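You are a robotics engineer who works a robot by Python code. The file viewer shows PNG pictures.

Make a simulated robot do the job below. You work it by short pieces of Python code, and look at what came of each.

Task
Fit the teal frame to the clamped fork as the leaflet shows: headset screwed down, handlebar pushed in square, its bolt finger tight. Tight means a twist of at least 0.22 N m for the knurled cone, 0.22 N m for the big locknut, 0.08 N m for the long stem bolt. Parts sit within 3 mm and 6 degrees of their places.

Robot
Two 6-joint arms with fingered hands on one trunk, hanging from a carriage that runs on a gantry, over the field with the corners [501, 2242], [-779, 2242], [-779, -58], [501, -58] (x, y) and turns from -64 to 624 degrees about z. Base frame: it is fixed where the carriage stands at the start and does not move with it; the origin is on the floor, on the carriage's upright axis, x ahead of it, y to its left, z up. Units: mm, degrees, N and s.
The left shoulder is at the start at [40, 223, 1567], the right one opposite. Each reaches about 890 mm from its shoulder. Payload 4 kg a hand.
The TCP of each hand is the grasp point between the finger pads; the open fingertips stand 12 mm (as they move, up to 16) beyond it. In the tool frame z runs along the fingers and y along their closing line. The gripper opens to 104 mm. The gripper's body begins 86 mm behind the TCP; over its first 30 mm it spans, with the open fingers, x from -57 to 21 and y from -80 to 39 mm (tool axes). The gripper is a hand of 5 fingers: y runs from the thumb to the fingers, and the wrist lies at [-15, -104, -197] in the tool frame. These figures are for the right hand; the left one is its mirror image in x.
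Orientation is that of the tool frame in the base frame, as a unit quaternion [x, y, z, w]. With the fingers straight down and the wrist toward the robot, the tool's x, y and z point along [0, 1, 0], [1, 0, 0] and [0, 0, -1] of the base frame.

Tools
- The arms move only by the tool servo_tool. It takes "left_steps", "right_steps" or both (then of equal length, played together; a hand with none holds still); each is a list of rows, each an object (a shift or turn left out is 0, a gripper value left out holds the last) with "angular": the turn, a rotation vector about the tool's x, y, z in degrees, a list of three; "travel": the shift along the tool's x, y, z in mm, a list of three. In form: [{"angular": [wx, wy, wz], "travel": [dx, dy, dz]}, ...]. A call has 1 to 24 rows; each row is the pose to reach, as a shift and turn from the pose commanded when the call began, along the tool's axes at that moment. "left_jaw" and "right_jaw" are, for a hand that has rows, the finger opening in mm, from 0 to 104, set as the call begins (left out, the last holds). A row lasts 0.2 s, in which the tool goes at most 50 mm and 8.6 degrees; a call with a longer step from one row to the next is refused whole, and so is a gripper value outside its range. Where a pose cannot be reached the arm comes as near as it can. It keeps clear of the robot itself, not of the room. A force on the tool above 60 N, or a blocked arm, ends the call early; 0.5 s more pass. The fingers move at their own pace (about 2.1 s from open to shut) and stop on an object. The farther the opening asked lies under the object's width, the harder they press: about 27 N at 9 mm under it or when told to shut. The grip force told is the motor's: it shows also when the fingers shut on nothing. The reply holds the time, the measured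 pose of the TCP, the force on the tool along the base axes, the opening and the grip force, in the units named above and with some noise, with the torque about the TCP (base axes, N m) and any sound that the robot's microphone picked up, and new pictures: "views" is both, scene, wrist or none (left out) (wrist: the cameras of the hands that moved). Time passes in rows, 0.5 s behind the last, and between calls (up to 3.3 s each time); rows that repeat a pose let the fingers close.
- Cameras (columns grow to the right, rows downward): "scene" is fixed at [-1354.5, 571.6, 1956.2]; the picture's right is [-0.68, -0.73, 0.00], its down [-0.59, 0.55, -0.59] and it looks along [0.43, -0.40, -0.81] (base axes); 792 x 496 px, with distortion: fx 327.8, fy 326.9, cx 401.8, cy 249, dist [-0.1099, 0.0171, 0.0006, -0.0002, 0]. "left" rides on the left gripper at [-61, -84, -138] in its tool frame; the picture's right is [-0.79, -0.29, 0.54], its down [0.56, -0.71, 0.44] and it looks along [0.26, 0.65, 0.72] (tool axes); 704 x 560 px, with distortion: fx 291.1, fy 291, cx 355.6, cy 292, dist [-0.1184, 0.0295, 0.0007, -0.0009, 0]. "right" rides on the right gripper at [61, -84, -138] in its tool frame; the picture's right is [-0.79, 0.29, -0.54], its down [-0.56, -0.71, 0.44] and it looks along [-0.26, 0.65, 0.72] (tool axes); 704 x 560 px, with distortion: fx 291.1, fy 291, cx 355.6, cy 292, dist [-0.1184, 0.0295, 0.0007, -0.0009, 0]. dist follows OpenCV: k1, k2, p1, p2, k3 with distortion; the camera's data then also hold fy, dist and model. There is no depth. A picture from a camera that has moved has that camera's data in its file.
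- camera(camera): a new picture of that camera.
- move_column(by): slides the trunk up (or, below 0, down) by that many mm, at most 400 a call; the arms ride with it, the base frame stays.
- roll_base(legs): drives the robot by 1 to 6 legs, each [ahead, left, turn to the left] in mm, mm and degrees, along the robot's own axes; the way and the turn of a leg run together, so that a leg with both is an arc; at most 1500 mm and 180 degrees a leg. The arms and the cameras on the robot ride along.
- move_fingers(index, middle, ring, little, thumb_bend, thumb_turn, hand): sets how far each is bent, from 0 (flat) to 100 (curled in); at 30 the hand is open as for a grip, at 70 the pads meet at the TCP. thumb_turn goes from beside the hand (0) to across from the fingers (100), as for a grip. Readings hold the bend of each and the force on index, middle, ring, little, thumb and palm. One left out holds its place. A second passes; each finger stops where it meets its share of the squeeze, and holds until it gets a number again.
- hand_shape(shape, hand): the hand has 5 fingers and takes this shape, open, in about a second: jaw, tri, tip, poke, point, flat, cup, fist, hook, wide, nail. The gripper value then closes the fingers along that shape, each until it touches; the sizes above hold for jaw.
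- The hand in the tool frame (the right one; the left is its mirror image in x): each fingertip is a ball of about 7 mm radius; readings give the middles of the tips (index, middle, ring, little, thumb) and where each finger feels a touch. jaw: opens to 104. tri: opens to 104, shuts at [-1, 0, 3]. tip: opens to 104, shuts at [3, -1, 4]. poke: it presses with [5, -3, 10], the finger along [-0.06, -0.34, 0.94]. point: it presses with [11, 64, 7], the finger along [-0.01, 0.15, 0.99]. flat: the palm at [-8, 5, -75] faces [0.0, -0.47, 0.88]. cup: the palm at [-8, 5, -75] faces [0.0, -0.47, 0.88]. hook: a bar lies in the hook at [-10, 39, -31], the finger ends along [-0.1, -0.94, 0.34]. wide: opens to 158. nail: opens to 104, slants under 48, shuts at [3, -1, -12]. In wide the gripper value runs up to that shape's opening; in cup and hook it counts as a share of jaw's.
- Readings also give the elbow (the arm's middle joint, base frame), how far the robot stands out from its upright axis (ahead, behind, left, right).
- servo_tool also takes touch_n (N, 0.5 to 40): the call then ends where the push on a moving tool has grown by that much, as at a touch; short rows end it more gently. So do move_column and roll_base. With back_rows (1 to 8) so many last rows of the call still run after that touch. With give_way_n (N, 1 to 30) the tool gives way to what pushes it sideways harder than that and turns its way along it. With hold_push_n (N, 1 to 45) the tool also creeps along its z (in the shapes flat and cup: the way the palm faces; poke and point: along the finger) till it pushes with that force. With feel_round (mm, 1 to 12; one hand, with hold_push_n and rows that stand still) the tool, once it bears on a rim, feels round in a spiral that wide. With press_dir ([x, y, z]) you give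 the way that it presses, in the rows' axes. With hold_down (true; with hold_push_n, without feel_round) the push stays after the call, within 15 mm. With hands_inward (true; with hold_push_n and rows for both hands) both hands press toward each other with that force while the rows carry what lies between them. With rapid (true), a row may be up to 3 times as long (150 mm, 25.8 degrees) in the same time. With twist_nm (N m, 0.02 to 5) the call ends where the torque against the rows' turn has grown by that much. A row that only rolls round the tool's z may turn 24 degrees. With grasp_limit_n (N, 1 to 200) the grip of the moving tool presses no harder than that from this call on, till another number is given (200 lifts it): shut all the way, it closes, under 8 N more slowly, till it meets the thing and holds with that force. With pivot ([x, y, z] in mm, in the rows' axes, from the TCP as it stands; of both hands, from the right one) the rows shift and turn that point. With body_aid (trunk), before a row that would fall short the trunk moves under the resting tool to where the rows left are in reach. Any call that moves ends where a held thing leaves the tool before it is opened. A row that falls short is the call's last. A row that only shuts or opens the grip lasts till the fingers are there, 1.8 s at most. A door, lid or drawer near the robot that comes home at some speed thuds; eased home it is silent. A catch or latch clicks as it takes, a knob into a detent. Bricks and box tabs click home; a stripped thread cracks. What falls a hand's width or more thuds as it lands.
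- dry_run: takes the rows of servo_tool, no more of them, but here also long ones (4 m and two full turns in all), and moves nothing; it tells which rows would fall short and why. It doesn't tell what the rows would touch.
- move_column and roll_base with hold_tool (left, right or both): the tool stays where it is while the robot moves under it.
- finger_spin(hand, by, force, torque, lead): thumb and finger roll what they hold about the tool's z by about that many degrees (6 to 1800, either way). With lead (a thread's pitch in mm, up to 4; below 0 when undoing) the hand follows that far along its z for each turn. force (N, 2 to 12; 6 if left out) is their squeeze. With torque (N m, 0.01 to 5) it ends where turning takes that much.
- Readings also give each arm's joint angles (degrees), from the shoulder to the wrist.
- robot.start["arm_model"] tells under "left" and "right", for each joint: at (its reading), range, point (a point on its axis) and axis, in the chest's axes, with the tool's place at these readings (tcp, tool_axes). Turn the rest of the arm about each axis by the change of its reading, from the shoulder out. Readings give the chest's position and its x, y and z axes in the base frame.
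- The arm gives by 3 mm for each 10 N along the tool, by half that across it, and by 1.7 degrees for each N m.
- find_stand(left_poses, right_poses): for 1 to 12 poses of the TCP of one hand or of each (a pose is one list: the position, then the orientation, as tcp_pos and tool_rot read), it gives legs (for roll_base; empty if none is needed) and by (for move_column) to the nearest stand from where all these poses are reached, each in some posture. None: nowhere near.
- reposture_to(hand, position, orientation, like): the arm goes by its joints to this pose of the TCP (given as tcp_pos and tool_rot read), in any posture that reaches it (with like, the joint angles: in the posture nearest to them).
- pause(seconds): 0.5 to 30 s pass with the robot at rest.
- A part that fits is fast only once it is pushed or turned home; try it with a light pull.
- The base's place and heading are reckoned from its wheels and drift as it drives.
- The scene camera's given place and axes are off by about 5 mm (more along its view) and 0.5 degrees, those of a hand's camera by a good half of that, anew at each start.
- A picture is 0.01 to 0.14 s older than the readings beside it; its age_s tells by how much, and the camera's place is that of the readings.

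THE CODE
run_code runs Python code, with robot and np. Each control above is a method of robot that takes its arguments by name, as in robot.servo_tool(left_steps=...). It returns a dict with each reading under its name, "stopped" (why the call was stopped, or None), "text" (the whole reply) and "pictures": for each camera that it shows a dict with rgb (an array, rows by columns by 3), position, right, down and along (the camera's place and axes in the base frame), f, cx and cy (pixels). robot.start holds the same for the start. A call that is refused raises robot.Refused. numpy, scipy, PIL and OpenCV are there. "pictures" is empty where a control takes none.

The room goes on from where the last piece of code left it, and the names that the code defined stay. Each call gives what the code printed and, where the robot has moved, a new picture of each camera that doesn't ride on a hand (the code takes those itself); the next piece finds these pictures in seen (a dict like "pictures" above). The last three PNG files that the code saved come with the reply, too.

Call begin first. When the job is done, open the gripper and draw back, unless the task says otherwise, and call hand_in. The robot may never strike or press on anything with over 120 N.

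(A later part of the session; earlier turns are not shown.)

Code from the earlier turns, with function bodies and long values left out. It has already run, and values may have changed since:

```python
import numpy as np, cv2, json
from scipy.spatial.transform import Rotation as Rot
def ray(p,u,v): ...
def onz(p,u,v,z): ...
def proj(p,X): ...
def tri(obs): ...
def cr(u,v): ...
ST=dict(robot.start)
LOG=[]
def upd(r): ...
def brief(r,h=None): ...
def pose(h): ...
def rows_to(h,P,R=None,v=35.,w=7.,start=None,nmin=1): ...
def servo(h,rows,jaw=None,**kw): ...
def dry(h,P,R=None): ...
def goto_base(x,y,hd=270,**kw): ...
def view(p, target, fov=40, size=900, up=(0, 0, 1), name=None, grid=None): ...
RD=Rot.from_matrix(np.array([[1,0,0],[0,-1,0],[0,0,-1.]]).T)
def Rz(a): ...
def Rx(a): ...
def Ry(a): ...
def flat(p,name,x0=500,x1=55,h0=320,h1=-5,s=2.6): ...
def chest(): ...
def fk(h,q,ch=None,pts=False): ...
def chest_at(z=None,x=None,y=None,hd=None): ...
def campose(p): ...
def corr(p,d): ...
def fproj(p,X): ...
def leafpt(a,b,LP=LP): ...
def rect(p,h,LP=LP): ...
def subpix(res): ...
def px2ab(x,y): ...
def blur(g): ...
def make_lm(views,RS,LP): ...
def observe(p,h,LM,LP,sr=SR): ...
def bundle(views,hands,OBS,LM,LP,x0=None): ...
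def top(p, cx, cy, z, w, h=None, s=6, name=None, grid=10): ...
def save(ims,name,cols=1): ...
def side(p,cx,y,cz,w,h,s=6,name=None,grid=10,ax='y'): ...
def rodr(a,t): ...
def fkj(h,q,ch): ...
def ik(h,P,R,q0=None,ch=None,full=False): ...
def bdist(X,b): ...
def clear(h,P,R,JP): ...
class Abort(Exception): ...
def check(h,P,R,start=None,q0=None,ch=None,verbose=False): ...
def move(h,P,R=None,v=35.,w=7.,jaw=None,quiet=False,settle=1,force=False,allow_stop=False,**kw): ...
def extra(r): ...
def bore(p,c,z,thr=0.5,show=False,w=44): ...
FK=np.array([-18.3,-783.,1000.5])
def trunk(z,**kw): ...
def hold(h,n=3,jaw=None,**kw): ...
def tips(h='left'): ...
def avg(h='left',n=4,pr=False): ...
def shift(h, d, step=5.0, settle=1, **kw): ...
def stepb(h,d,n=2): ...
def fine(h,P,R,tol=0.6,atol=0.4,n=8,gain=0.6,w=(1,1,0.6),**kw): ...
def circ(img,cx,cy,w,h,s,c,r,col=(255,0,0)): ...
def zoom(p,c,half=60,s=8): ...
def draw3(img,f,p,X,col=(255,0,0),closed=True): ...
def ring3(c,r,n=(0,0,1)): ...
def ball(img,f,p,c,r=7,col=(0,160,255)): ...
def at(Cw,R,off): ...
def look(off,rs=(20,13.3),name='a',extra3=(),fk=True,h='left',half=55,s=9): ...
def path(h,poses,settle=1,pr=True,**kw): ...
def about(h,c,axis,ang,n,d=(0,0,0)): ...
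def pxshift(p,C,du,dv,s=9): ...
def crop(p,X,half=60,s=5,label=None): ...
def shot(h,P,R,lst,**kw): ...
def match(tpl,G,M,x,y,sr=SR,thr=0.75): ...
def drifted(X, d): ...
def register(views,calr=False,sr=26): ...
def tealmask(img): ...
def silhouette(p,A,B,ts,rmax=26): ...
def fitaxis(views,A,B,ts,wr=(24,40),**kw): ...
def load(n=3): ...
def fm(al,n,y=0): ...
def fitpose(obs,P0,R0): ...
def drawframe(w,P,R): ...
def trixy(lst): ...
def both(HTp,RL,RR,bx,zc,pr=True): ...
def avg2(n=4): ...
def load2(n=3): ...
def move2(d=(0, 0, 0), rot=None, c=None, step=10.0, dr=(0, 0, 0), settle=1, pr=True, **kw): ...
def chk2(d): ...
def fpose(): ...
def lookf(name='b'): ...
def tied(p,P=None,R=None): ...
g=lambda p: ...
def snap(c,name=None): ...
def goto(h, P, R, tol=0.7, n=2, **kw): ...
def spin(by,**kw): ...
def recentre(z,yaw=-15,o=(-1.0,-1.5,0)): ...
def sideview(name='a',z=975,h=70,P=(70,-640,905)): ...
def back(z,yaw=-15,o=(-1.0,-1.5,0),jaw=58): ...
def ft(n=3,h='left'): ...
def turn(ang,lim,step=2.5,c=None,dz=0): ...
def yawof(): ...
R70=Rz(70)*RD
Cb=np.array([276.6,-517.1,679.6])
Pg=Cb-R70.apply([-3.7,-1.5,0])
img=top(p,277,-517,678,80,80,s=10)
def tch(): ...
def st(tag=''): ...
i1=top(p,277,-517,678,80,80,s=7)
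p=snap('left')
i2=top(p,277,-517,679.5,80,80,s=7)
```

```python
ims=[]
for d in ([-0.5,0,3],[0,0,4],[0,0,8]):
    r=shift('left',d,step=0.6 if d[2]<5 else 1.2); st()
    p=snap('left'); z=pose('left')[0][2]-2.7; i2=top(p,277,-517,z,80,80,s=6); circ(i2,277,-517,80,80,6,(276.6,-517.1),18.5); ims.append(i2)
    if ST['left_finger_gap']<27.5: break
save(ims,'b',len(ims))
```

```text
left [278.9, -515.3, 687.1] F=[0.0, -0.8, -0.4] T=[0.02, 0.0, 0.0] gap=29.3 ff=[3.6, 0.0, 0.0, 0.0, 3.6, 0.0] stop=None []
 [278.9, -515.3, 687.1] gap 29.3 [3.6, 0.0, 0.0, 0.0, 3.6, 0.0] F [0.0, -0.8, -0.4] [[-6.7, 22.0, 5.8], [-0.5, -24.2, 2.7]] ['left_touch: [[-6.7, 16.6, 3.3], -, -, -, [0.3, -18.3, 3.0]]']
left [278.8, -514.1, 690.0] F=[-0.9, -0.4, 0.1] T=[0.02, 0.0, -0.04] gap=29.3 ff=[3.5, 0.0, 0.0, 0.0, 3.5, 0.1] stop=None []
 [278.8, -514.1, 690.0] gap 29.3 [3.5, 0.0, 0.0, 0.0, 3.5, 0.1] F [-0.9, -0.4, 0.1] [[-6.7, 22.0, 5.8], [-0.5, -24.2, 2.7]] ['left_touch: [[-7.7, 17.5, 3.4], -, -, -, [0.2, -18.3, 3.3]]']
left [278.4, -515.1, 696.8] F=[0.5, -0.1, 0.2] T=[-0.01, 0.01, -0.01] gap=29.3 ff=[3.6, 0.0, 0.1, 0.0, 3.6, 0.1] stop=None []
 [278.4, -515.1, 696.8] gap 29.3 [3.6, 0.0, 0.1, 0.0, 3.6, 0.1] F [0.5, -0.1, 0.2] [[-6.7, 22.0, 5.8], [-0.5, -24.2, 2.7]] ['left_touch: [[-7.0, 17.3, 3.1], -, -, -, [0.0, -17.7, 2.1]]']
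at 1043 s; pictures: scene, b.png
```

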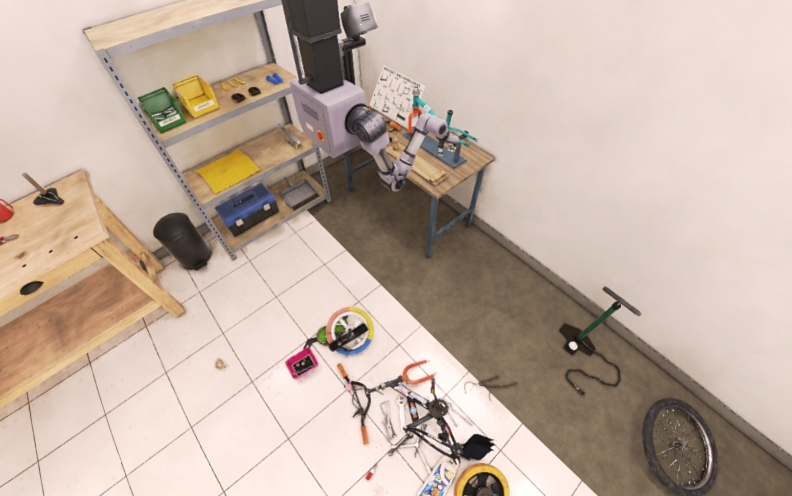

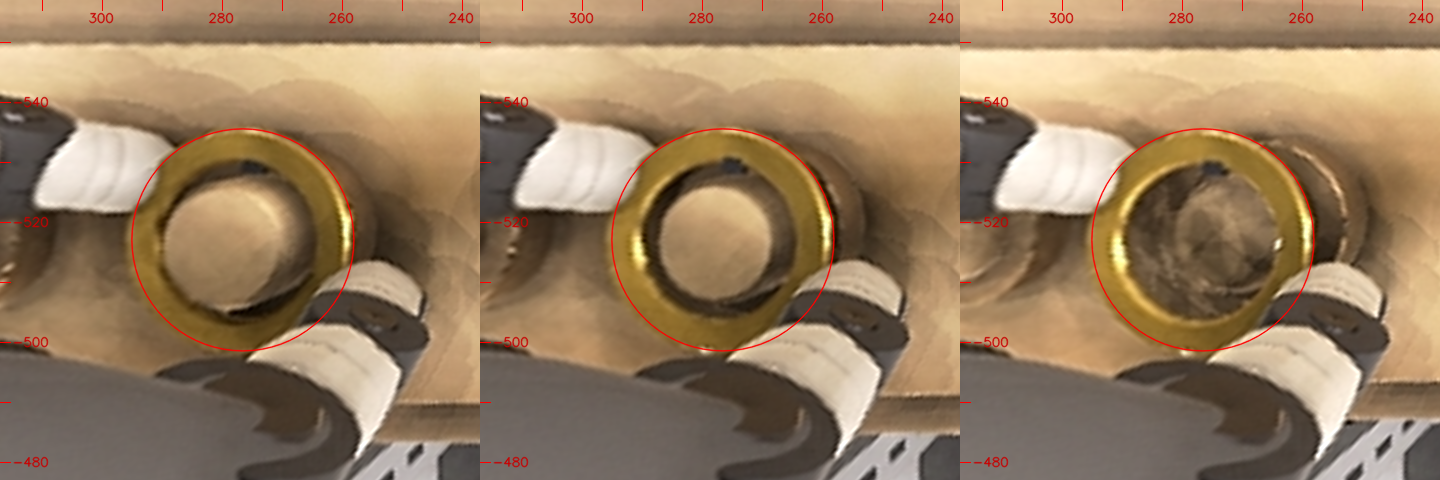

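```python
r=shift('left',[0,0,45],step=6); st()
def inhand(p,z=2.7,w=60,s=14,c=(-3.5,-0.5)):
    # tool-plane view: columns = tool x, rows = -tool y
    P,R=p['tcp']; X,Y=np.meshgrid(c[0]-w/2+np.arange(int(w*s))/s,c[1]+w/2-np.arange(int(w*s))/s)
    W=P+R.apply(np.stack([X,Y,np.full_like(X,z)],-1).reshape(-1,3))
    uv=fproj(p,W).reshape(X.shape+(2,)).astype('f4')
    img=cv2.remap(p['rgb'],uv[...,0],uv[...,1],cv2.INTER_CUBIC)
    f=lambda q:((q[0]-c[0]+w/2)*s,(c[1]+w/2-q[1])*s); g=lambda u,v:np.array([u/s+c[0]-w/2,c[1]+w/2-v/s])
    return img,f,g
def dcirc(img,f,c,r,col=(255,0,0),s=14):
    u,v=f(c); cv2.circle(img,(int(u*16),int(v*16)),int(r*s*16),col,1,cv2.LINE_AA,4)
p=snap('left'); img,f,g=inhand(p)
dcirc(img,f,(-3.0,-0.8),18.5); dcirc(img,f,(-3.0,-0.8),13.2); save([img],'a')
```

```text
left [279.6, -515.0, 743.0] F=[-0.5, -0.3, 0.5] T=[-0.03, -0.01, -0.02] gap=29.3 ff=[3.6, 0.0, 0.0, 0.0, 3.6, 0.0] stop=None []
 [279.6, -515.0, 743.0] gap 29.3 [3.6, 0.0, 0.0, 0.0, 3.6, 0.0] F [-0.5, -0.3, 0.5] [[-6.7, 22.0, 5.8], [-0.5, -24.2, 2.7]] ['left_touch: [[-7.6, 16.2, 4.1], -, -, -, [1.1, -17.7, 2.4]]']
at 1044 s; pictures: scene, a.png
```

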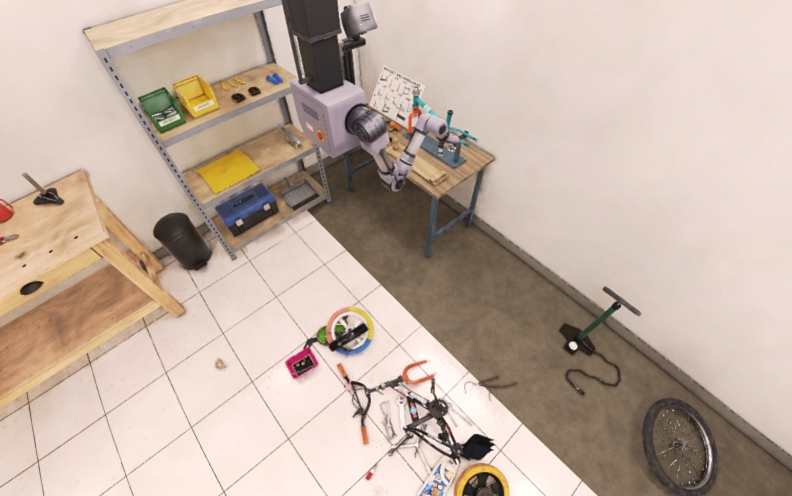

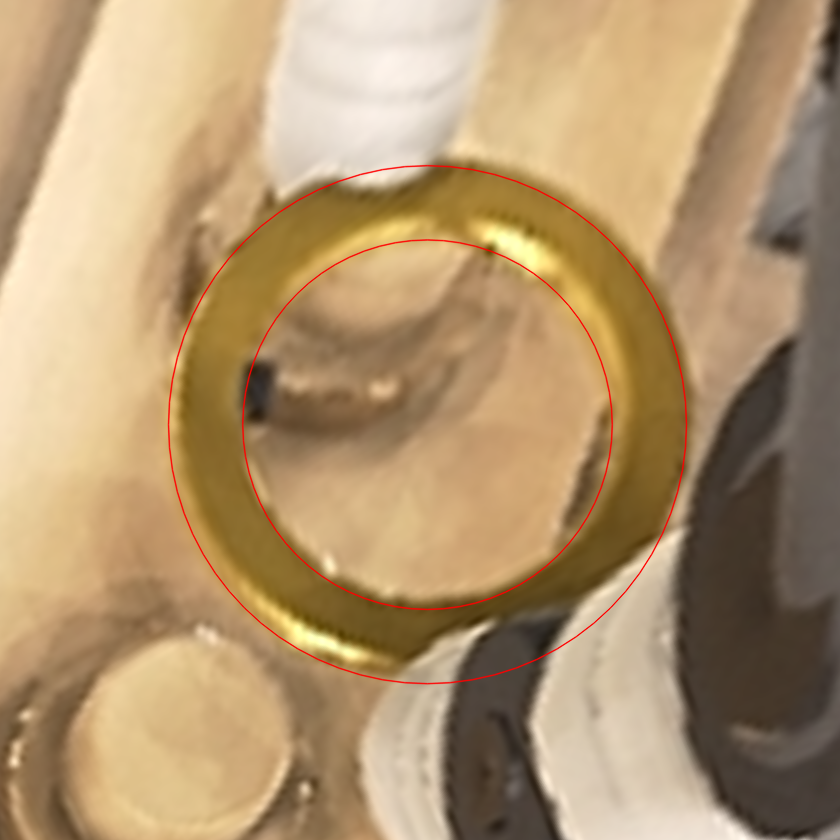

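```python
OW=np.array([-2.7,-0.4,2.1]); RW=Rz(-7)*RD
move('left',[250,-530,900],Rz(50)*RD,v=25,w=5,quiet=True); st()
move('left',[100,-660,1040],Rz(5)*RD,v=25,w=5,quiet=True); st()
move('left',at(np.array(FK)+[0,0,22],RW,OW),RW,v=15,w=4,quiet=True); st()
goto('left',at(np.array(FK)+[0,0,12],RW,OW),RW,touch_n=3)
p,img=look(OW,(18.3,13.5),'a')
img,f,g=inhand(p,2.1); dcirc(img,f,OW,18.3); dcirc(img,f,OW,13.5); save([img],'b')
```

```text
[248.0, -530.3, 899.6] gap 29.3 [3.6, 0.0, 0.1, 0.0, 3.6, 0.0] F [0.3, -0.2, -0.2] [[-6.7, 22.0, 5.8], [-0.5, -24.2, 2.7]] ['left_touch: [[-7.1, 16.6, 3.8], -, -, -, [0.0, -18.2, 2.1]]']
 [99.8, -661.5, 1039.6] gap 29.3 [3.6, 0.1, 0.0, 0.1, 3.6, 0.0] F [0.7, -0.3, -0.5] [[-6.7, 22.0, 5.8], [-0.5, -24.2, 2.7]] ['left_touch: [[-6.6, 16.8, 3.6], -, -, -, [0.1, -17.6, 3.0]]']
 [-13.2, -784.6, 1024.2] gap 29.2 [3.6, 0.0, 0.0, 0.0, 3.5, 0.0] F [0.3, 0.0, 0.5] [[-6.7, 22.0, 5.8], [-0.5, -24.2, 2.7]] ['left_touch: [[-7.3, 16.0, 4.7], -, -, -, [-0.4, -17.7, 3.0]]']
goto [ -16.2 -783.7 1014.6] err [ 0.5 -0.  -0. ] 0.24
at 1053 s; pictures: scene, a.png, b.png
```

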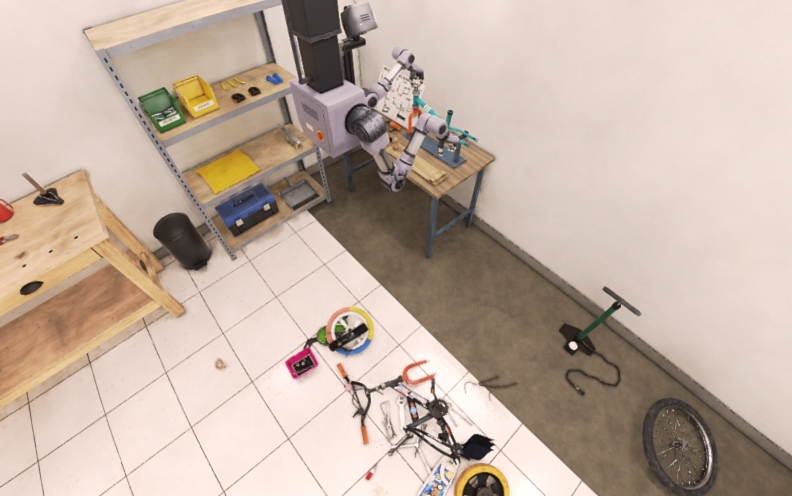

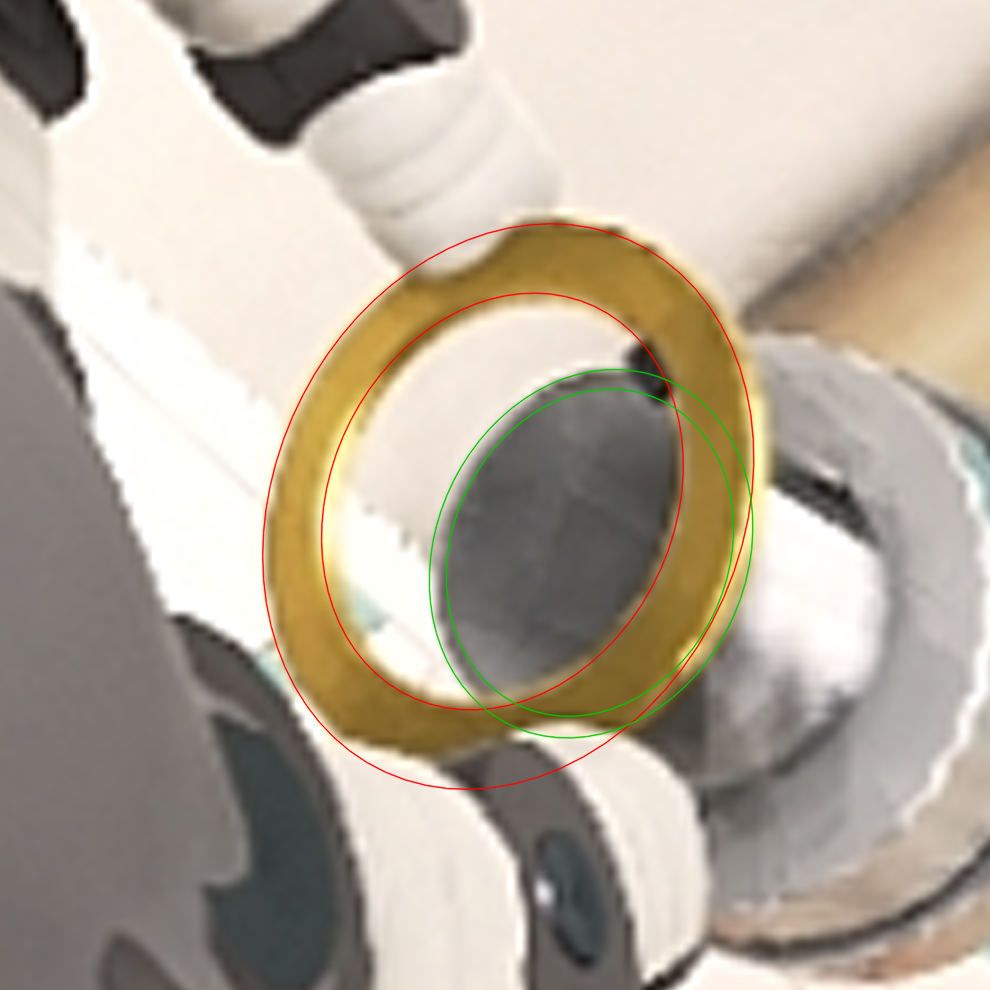

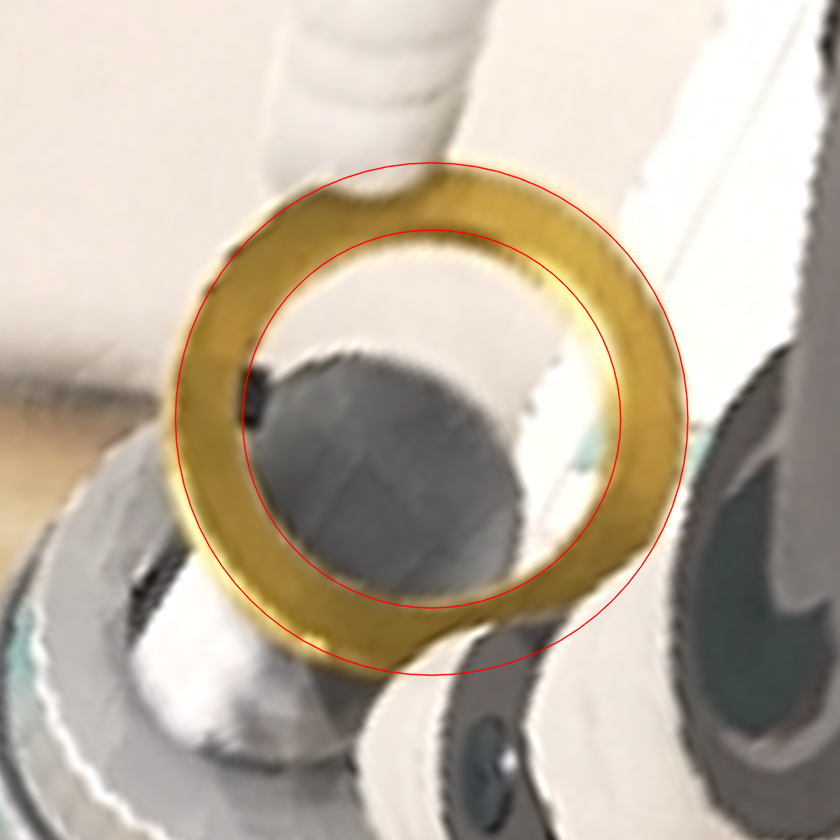

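```python
FK=np.array(FK,float)
def keylines(a=180,w=2.3,r=12.7):
    u=np.array([np.cos(np.radians(a)),np.sin(np.radians(a)),0]); v=np.array([-u[1],u[0],0])
    return [np.array([FK+u*r+v*s*w,FK+u*r+v*s*w-[0,0,20.5]]) for s in (-1,1)]
goto('left',at(FK+[0,0,5],RW,OW),RW,touch_n=3)
p,img=look(OW,(18.3,13.5),'a',extra3=keylines()+[ring3(FK-[0,0,20.5],12.7)])
# unrolled view of the steerer side
def unroll(p,c,r,a0,a1,z0,z1,s=14):
    A,Z=np.meshgrid(np.radians(np.arange(a0,a1,np.degrees(1/(r*s)))),np.arange(z1,z0,-1/s))
    W=np.stack([c[0]+r*np.cos(A),c[1]+r*np.sin(A),Z],-1); uv=fproj(p,W.reshape(-1,3)).reshape(A.shape+(2,)).astype('f4')
    img=cv2.remap(p['rgb'],uv[...,0],uv[...,1],cv2.INTER_CUBIC)
    for a in range(int(np.ceil(a0/10)*10),a1,10):
        u=int(np.radians(a-a0)*r*s); cv2.line(img,(u,0),(u,10),(255,0,0),1)
        if a%20==0: cv2.putText(img,str(a),(u-14,22),0,.42,(200,0,0),1,cv2.LINE_AA)
    return img
save([unroll(p,FK,12.7,60,230,974,1004,s=20)],'b')
```

```text
goto [ -15.3 -784.1 1007.6] err [-0.3  0.4  0. ] 0.30
at 1054 s; pictures: scene, a.png, b.png
```

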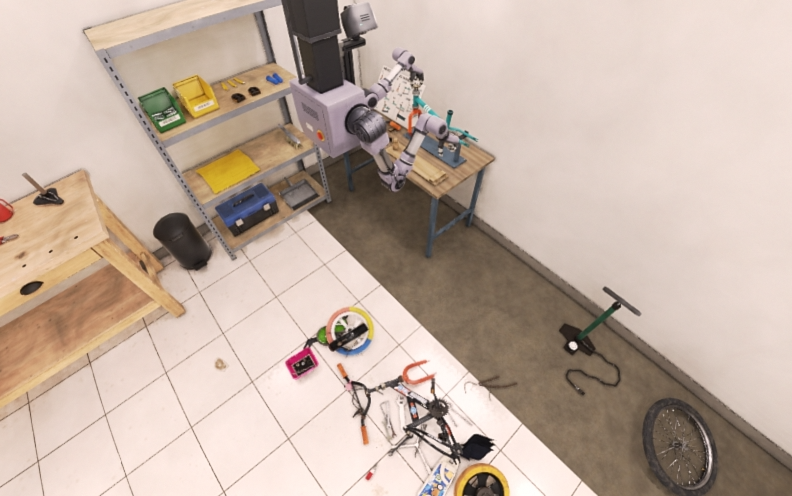

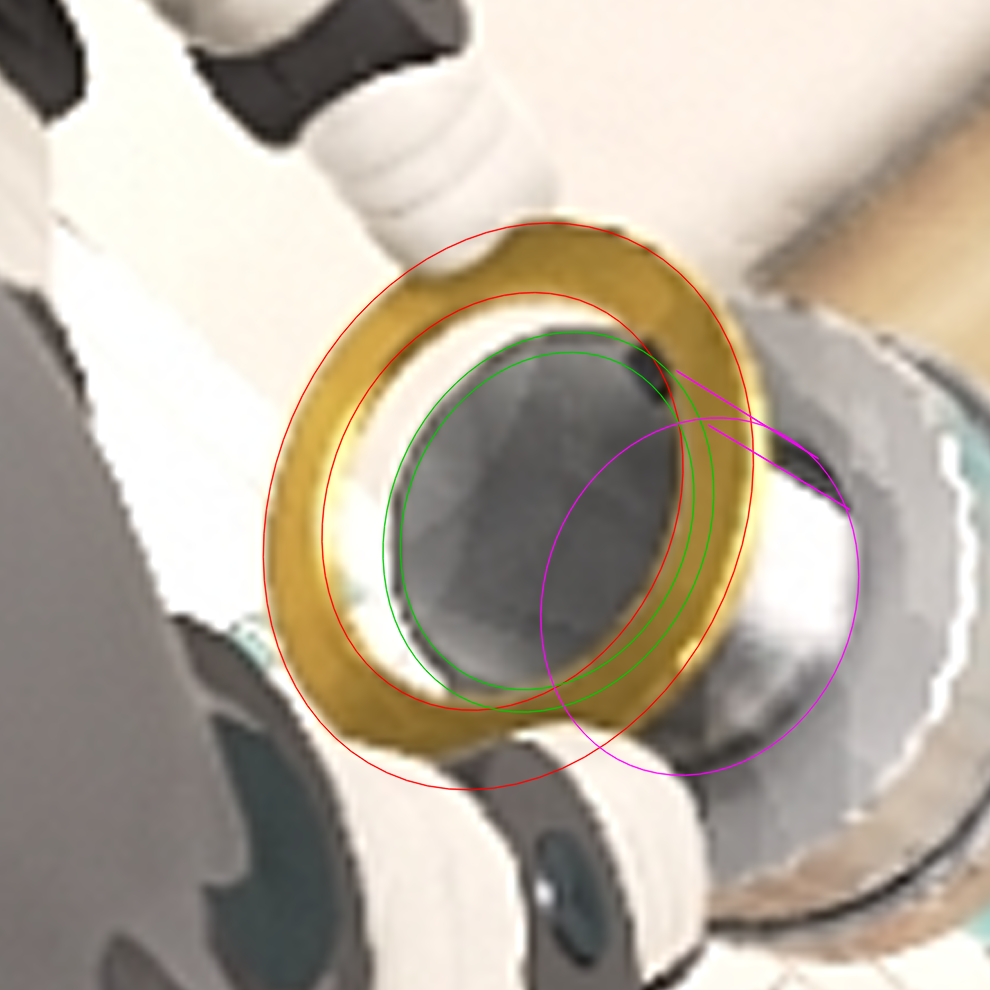

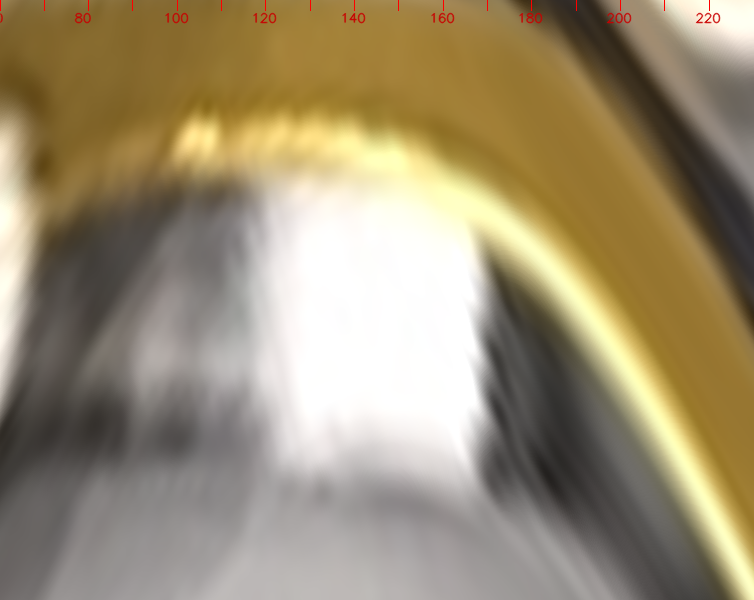

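```python
ims=[]
for d in (3.0,2.5):
    r=shift('left',[0,0,-d],step=0.6,touch_n=2.5); st()
    p,img=look(OW,(18.3,13.5),None,extra3=keylines(),s=7); ims.append(img)
    if r['stopped']: break
save(ims,'a',len(ims))
```

```text
left [-14.1, -782.1, 1005.4] F=[-0.5, 0.1, -0.6] T=[-0.02, 0.0, -0.03] gap=29.2 ff=[3.6, 0.0, 0.1, 0.1, 3.6, 0.0] stop=None []
 [-14.1, -782.1, 1005.4] gap 29.2 [3.6, 0.0, 0.1, 0.1, 3.6, 0.0] F [-0.5, 0.1, -0.6] [[-6.7, 22.0, 5.8], [-0.5, -24.2, 2.7]] ['left_touch: [[-7.2, 16.9, 3.5], -, -, -, [0.1, -17.8, 2.8]]']
left [-15.5, -781.9, 1003.3] F=[-0.5, 0.6, 0.0] T=[0.01, -0.01, 0.01] gap=29.2 ff=[3.8, 0.1, 0.1, 0.0, 3.6, 0.1] stop=None []
 [-15.5, -781.9, 1003.3] gap 29.2 [3.8, 0.1, 0.1, 0.0, 3.6, 0.1] F [-0.5, 0.6, 0.0] [[-6.7, 22.0, 5.8], [-0.5, -24.2, 2.7]] ['left_touch: [[-6.5, 17.3, 3.3], -, -, -, [-0.1, -18.8, 3.1]]']
at 1057 s; pictures: scene, a.png
```

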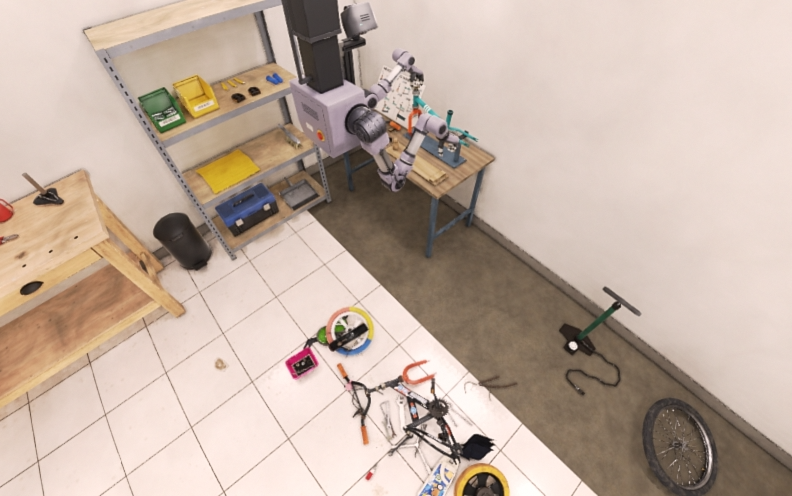

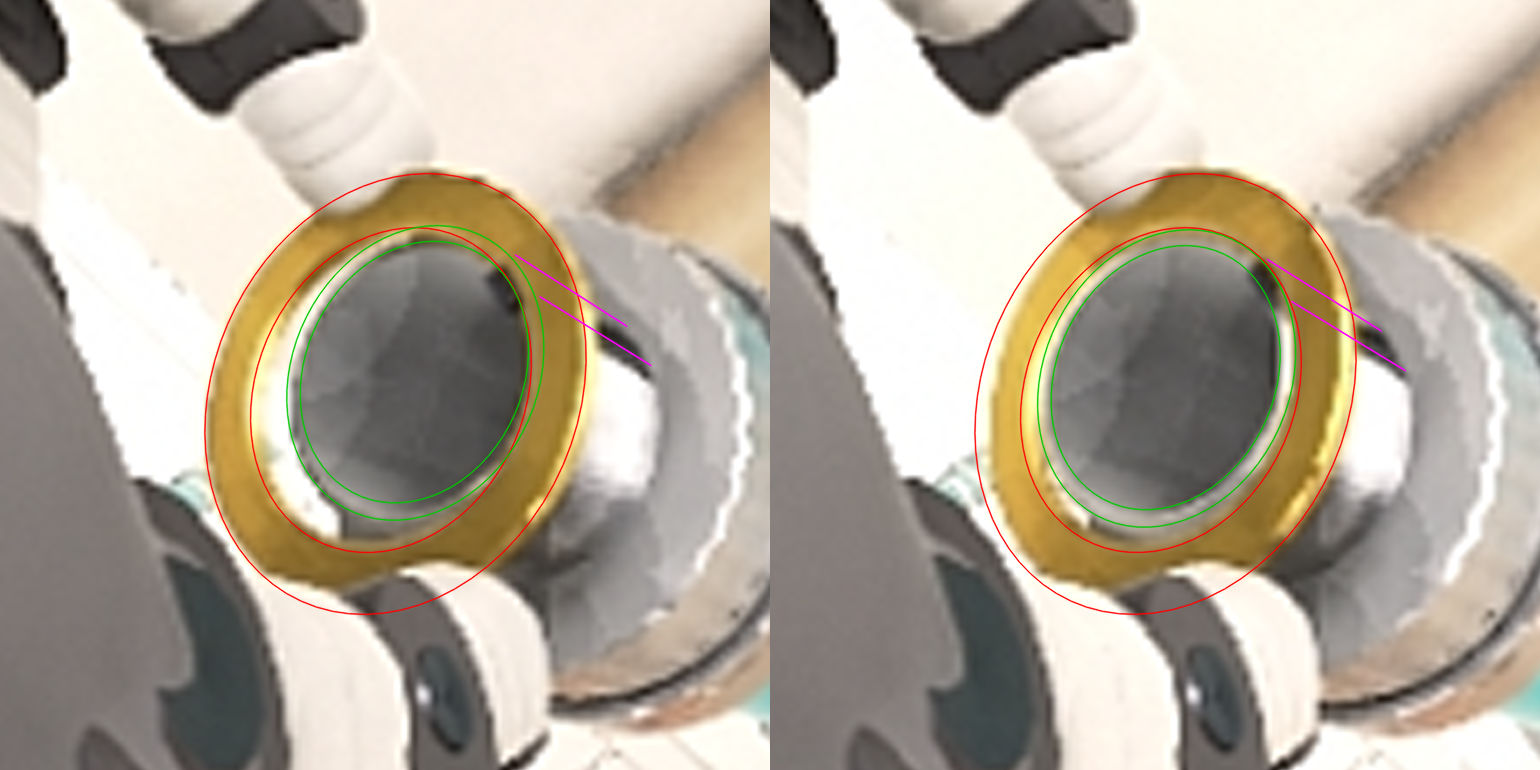

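```python
avg('left',2)
p=snap('left'); P,R=p['tcp']; print(P, P+R.apply(OW)-FK)
ims=[]
for t in (10,16):
    img,f=zoom(p,fproj(p,P+R.apply(OW))[0],42,9)
    ax=np.array([-7.2,34.7,0.9]); ax/=np.linalg.norm(ax); Rt=Rot.from_rotvec(-np.radians(t)*ax)
    n=R.apply(Rt.apply([0,0,-1])); C=P+R.apply(OW); print(n)
    for r_ in (18.3,13.5): draw3(img,f,p,ring3(C,r_,n))
    draw3(img,f,p,ring3(FK,11.1),(0,200,0));draw3(img,f,p,ring3(FK,12.5),(0,200,0))
    ims.append(img)
ims+= [zoom(p,fproj(p,P+R.apply(OW))[0],42,9)[0]]
save(ims[:2],'a',2); save(ims[2:],'b')
```

```text
[ -15.2 -782.5 1003.8] [0.5 1.2 1.2]
[ 0.2 -0.1  1. ]
[ 0.3 -0.1  1. ]
at 1058 s; pictures: scene, a.png, b.png
```

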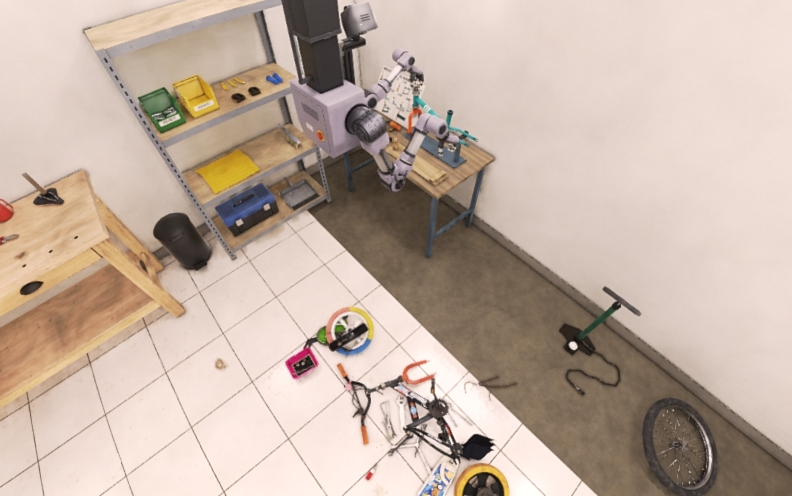

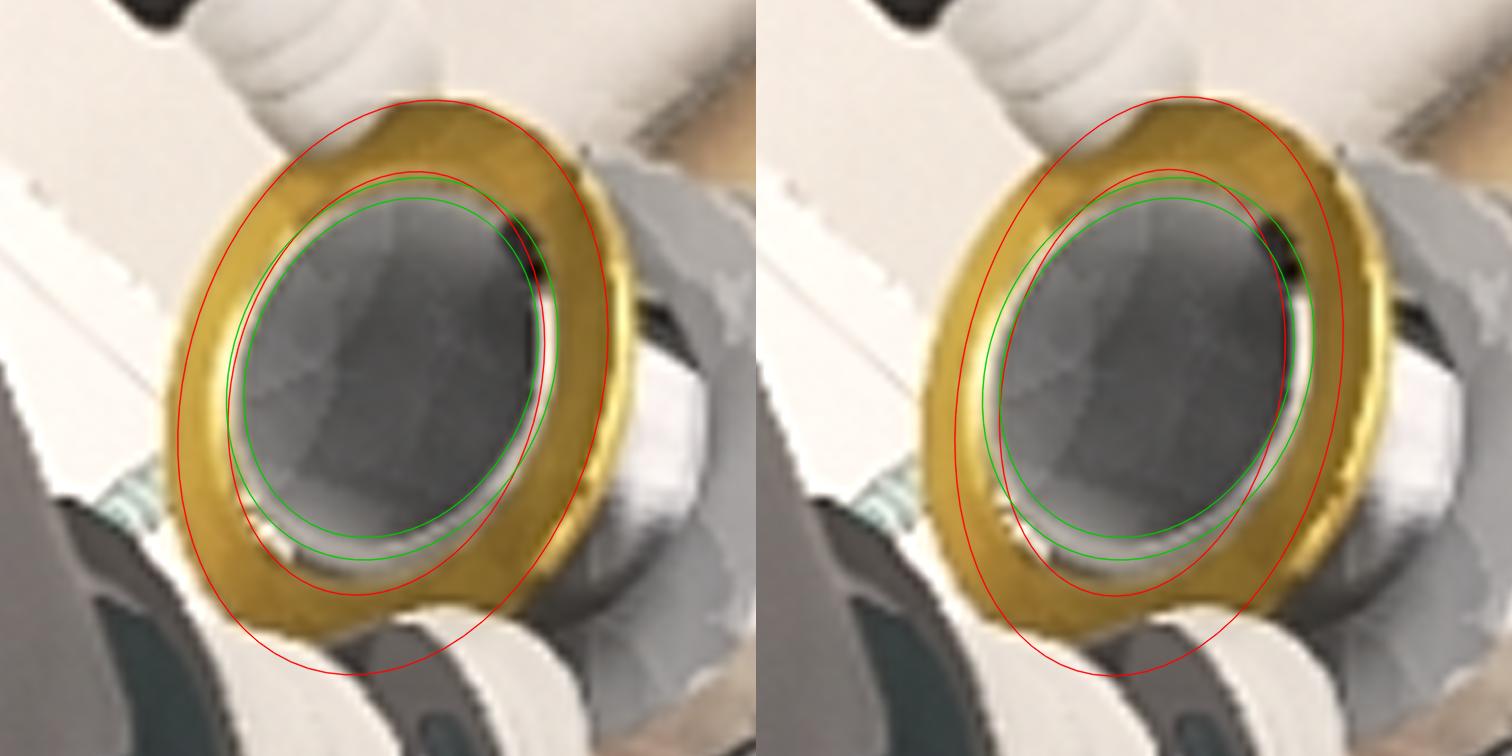

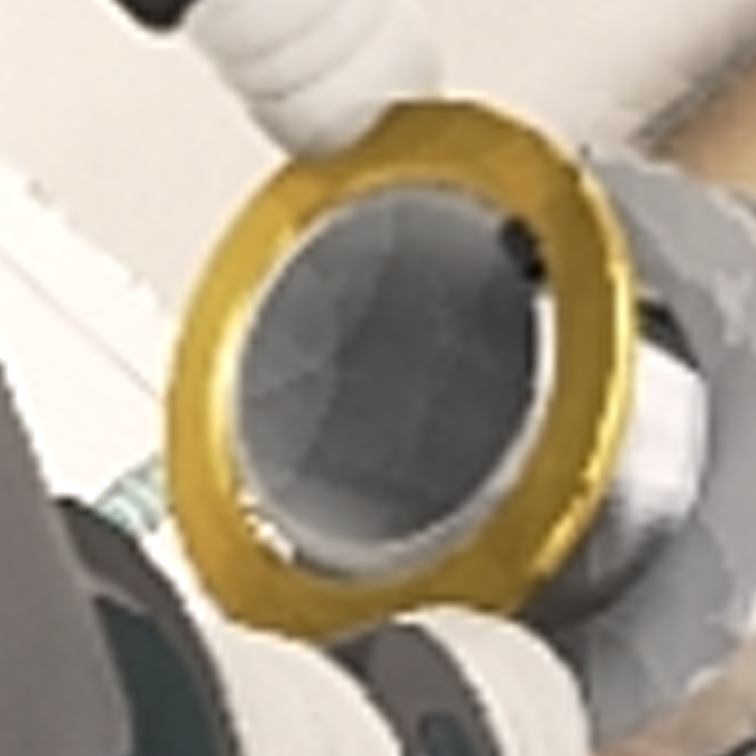

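```python
ims=[]
r=shift('left',[-0.4,-0.8,0],step=0.6); 
for d in (1.5,2.5):
    r=shift('left',[0,0,-d],step=0.5,touch_n=2.5); st()
    p,img=look(OW,(18.3,13.5),None,extra3=keylines(),s=7); ims.append(img); P,R=p['tcp']; print(P+R.apply(OW)-FK)
    if r['stopped']: break
save(ims,'a',len(ims))
```

```text
left [-15.5, -783.5, 1003.7] F=[-0.4, -0.1, -0.3] T=[0.03, 0.0, -0.03] gap=29.2 ff=[3.5, 0.1, 0.1, 0.0, 3.5, 0.1] stop=None []
left [-14.3, -783.8, 1001.1] F=[-0.1, 0.5, 0.7] T=[0.0, 0.0, 0.0] gap=29.2 ff=[3.7, 0.1, 0.0, 0.0, 3.5, 0.0] stop=None []
 [-14.3, -783.8, 1001.1] gap 29.2 [3.7, 0.1, 0.0, 0.0, 3.5, 0.0] F [-0.1, 0.5, 0.7] [[-6.7, 22.0, 5.8], [-0.5, -24.2, 2.7]] ['left_touch: [[-6.5, 17.0, 3.9], -, -, -, [0.3, -17.7, 2.8]]']
[ 0.8  0.1 -1.2]
left [-15.2, -784.4, 999.8] F=[0.3, 0.4, 0.8] T=[-0.01, 0.01, 0.01] gap=29.2 ff=[3.7, 0.1, 0.0, 0.0, 3.6, 0.0] stop=None []
 [-15.2, -784.4, 999.8] gap 29.2 [3.7, 0.1, 0.0, 0.0, 3.6, 0.0] F [0.3, 0.4, 0.8] [[-6.7, 22.0, 5.8], [-0.5, -24.2, 2.7]] ['left_touch: [[-6.7, 17.6, 4.5], -, -, -, [0.7, -17.6, 2.9]]']
[ 0.5 -0.5 -3.5]
at 1062 s; pictures: scene, a.png
```

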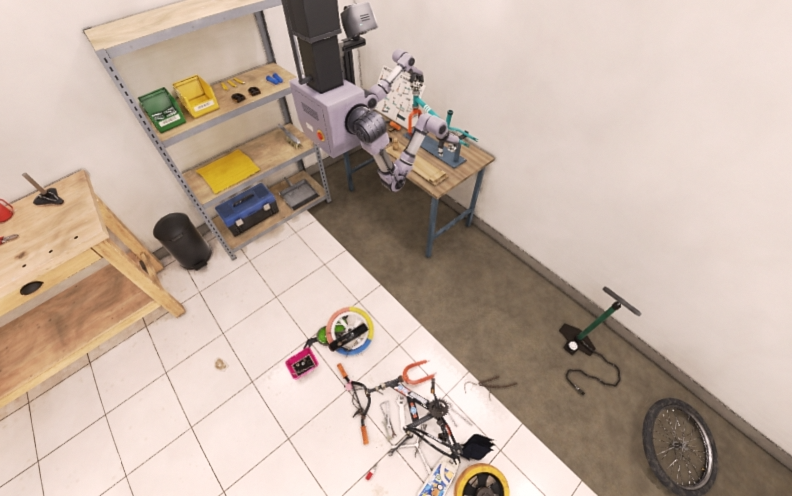

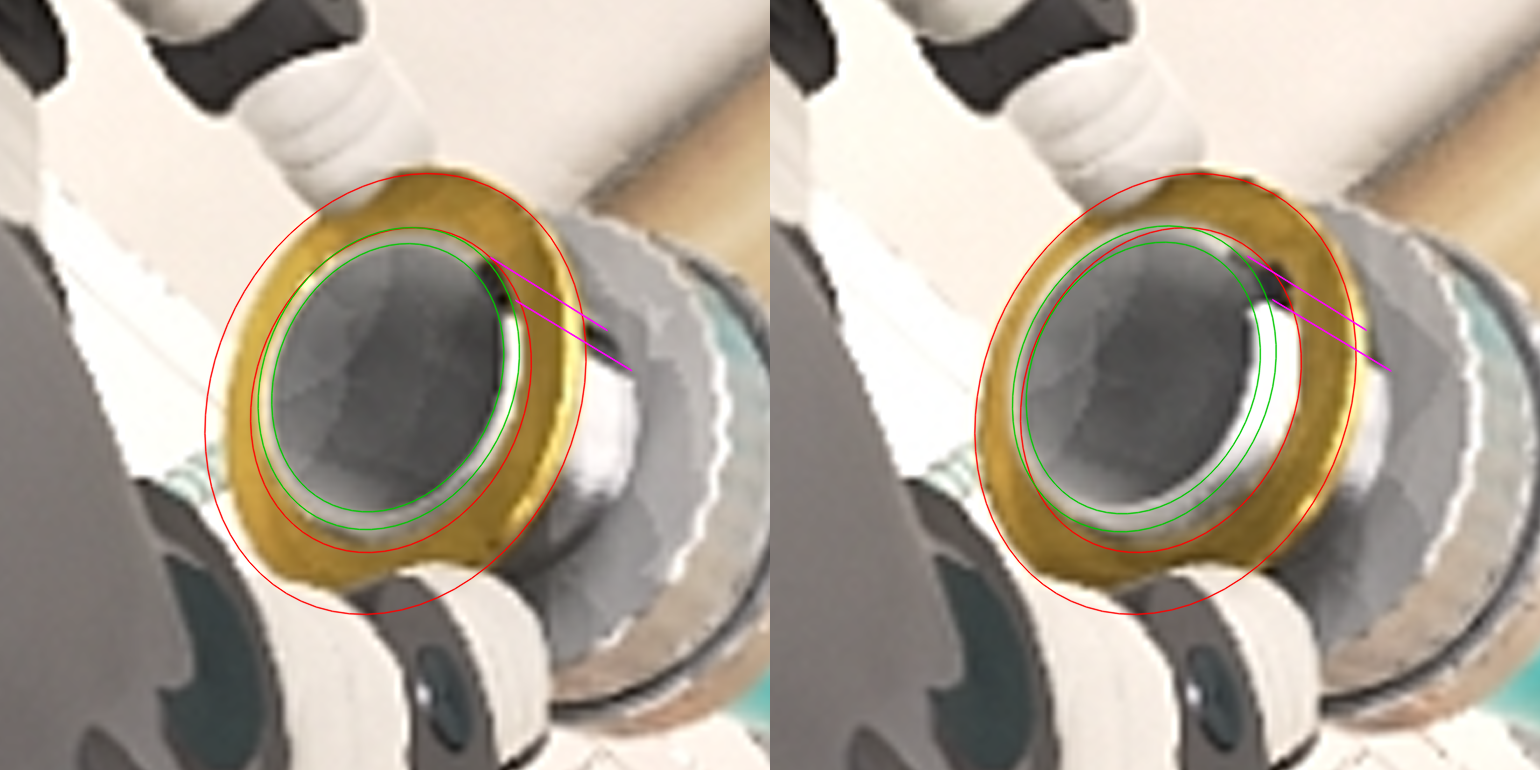

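```python
r=shift('left',[-0.2,0.2,-9],step=1.0,touch_n=2.5); st()
p,i1=look(OW,(18.3,13.5),None,extra3=keylines(),s=7)
r=hold('left',5,jaw=44); st()
p,i2=look(OW,(),None,extra3=keylines()+[ring3([FK[0],FK[1],982],18.3)],s=7)
save([i1,i2],'a',2)
```

```text
left [-14.9, -784.9, 991.7] F=[0.2, 0.9, 2.0] T=[-0.01, 0.02, 0.01] gap=29.3 ff=[5.0, 0.1, 0.0, 0.1, 4.0, 0.0] stop=None []
 [-14.9, -784.9, 991.7] gap 29.3 [5.0, 0.1, 0.0, 0.1, 4.0, 0.0] F [0.2, 0.9, 2.0] [[-6.7, 22.0, 5.8], [-0.5, -24.2, 2.7]] ['left_touch: [[-7.2, 17.9, 6.1], -, -, -, [0.4, -18.0, 4.2]]']
 [-15.3, -785.1, 991.0] gap 42.2 [0.0, 0.0, 0.0, 0.0, 0.0, 0.0] F [0.7, -0.5, 0.2] [[-8.1, 27.9, 5.5], [0.3, -30.1, 2.8]] []
at 1066 s; pictures: scene, a.png
```

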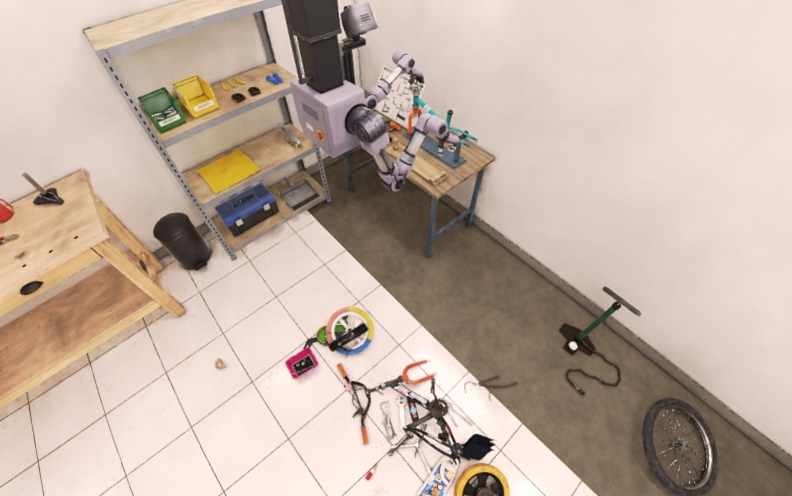

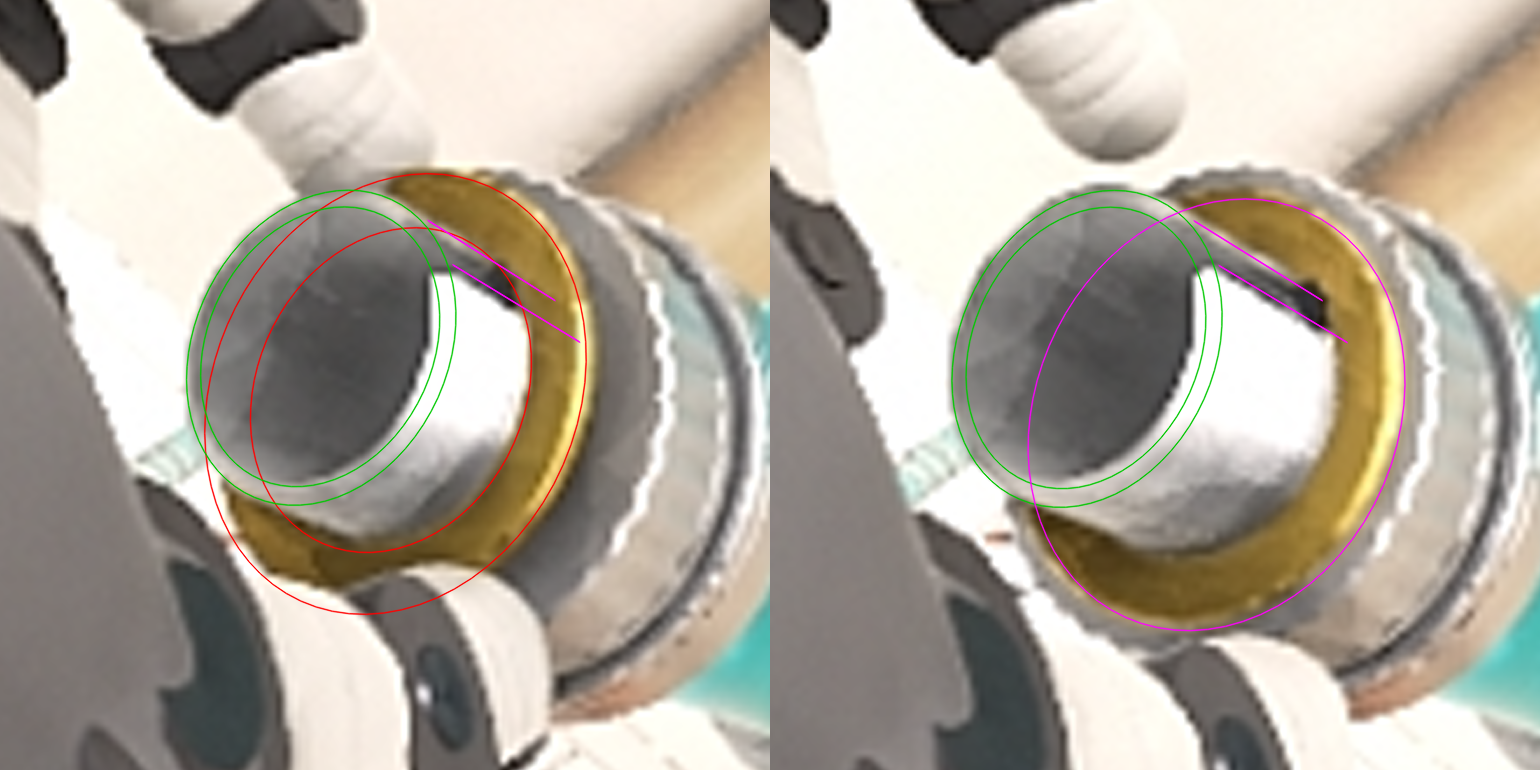

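```python
p2,img=sideview('a',z=975)
VB=[]
shot('left',[120,-560,800],RD,VB)
shot('left',[110,-590,780],Rz(40)*RD,VB)
shot('left',[110,-640,790],Rz(-20)*RD,VB)
ims=[top(p,50,-590,664,150,150,s=5) for p in VB]
save(ims,'b',len(ims))
save([p['rgb'] for p in VB],'c',len(VB))
```

```text
at 1078 s; pictures: scene, a.png
```

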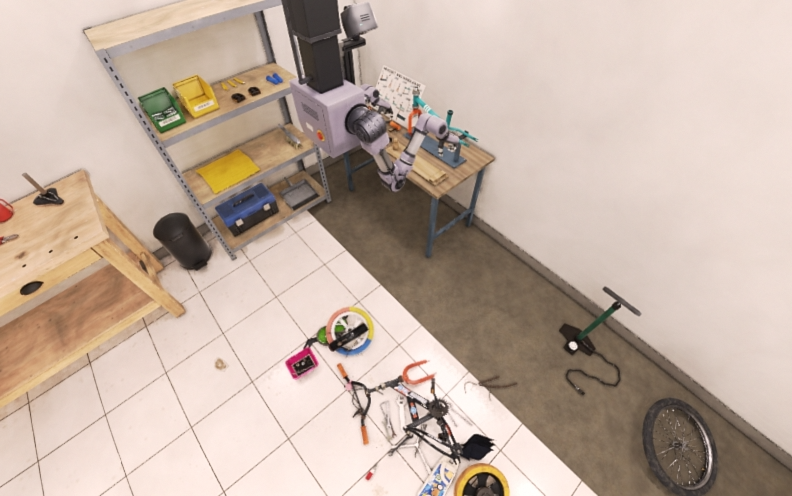

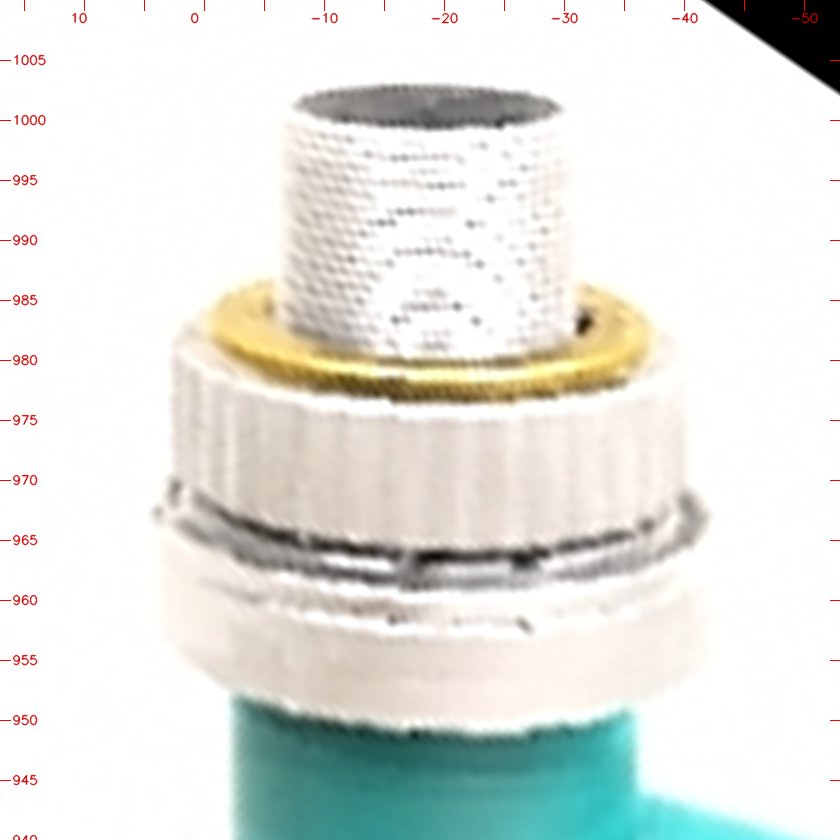

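```python
print(len(VB),pose('left')[0])
import os; print(os.getcwd(), sorted((os.path.getmtime(f),f) for f in os.listdir('.') if f.endswith('.png'))[-4:])
ims=[top(p,50,-590,664,150,150,s=4) for p in VB]
save(ims,'br1',len(ims))
save([p['rgb'] for p in VB],'br2',len(VB))
```

```text
3 [ 108.2 -640.7  790.6]
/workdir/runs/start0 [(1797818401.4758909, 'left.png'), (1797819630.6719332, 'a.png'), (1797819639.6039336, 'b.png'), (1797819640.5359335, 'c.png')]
at 1078 s; pictures: br1.png
```

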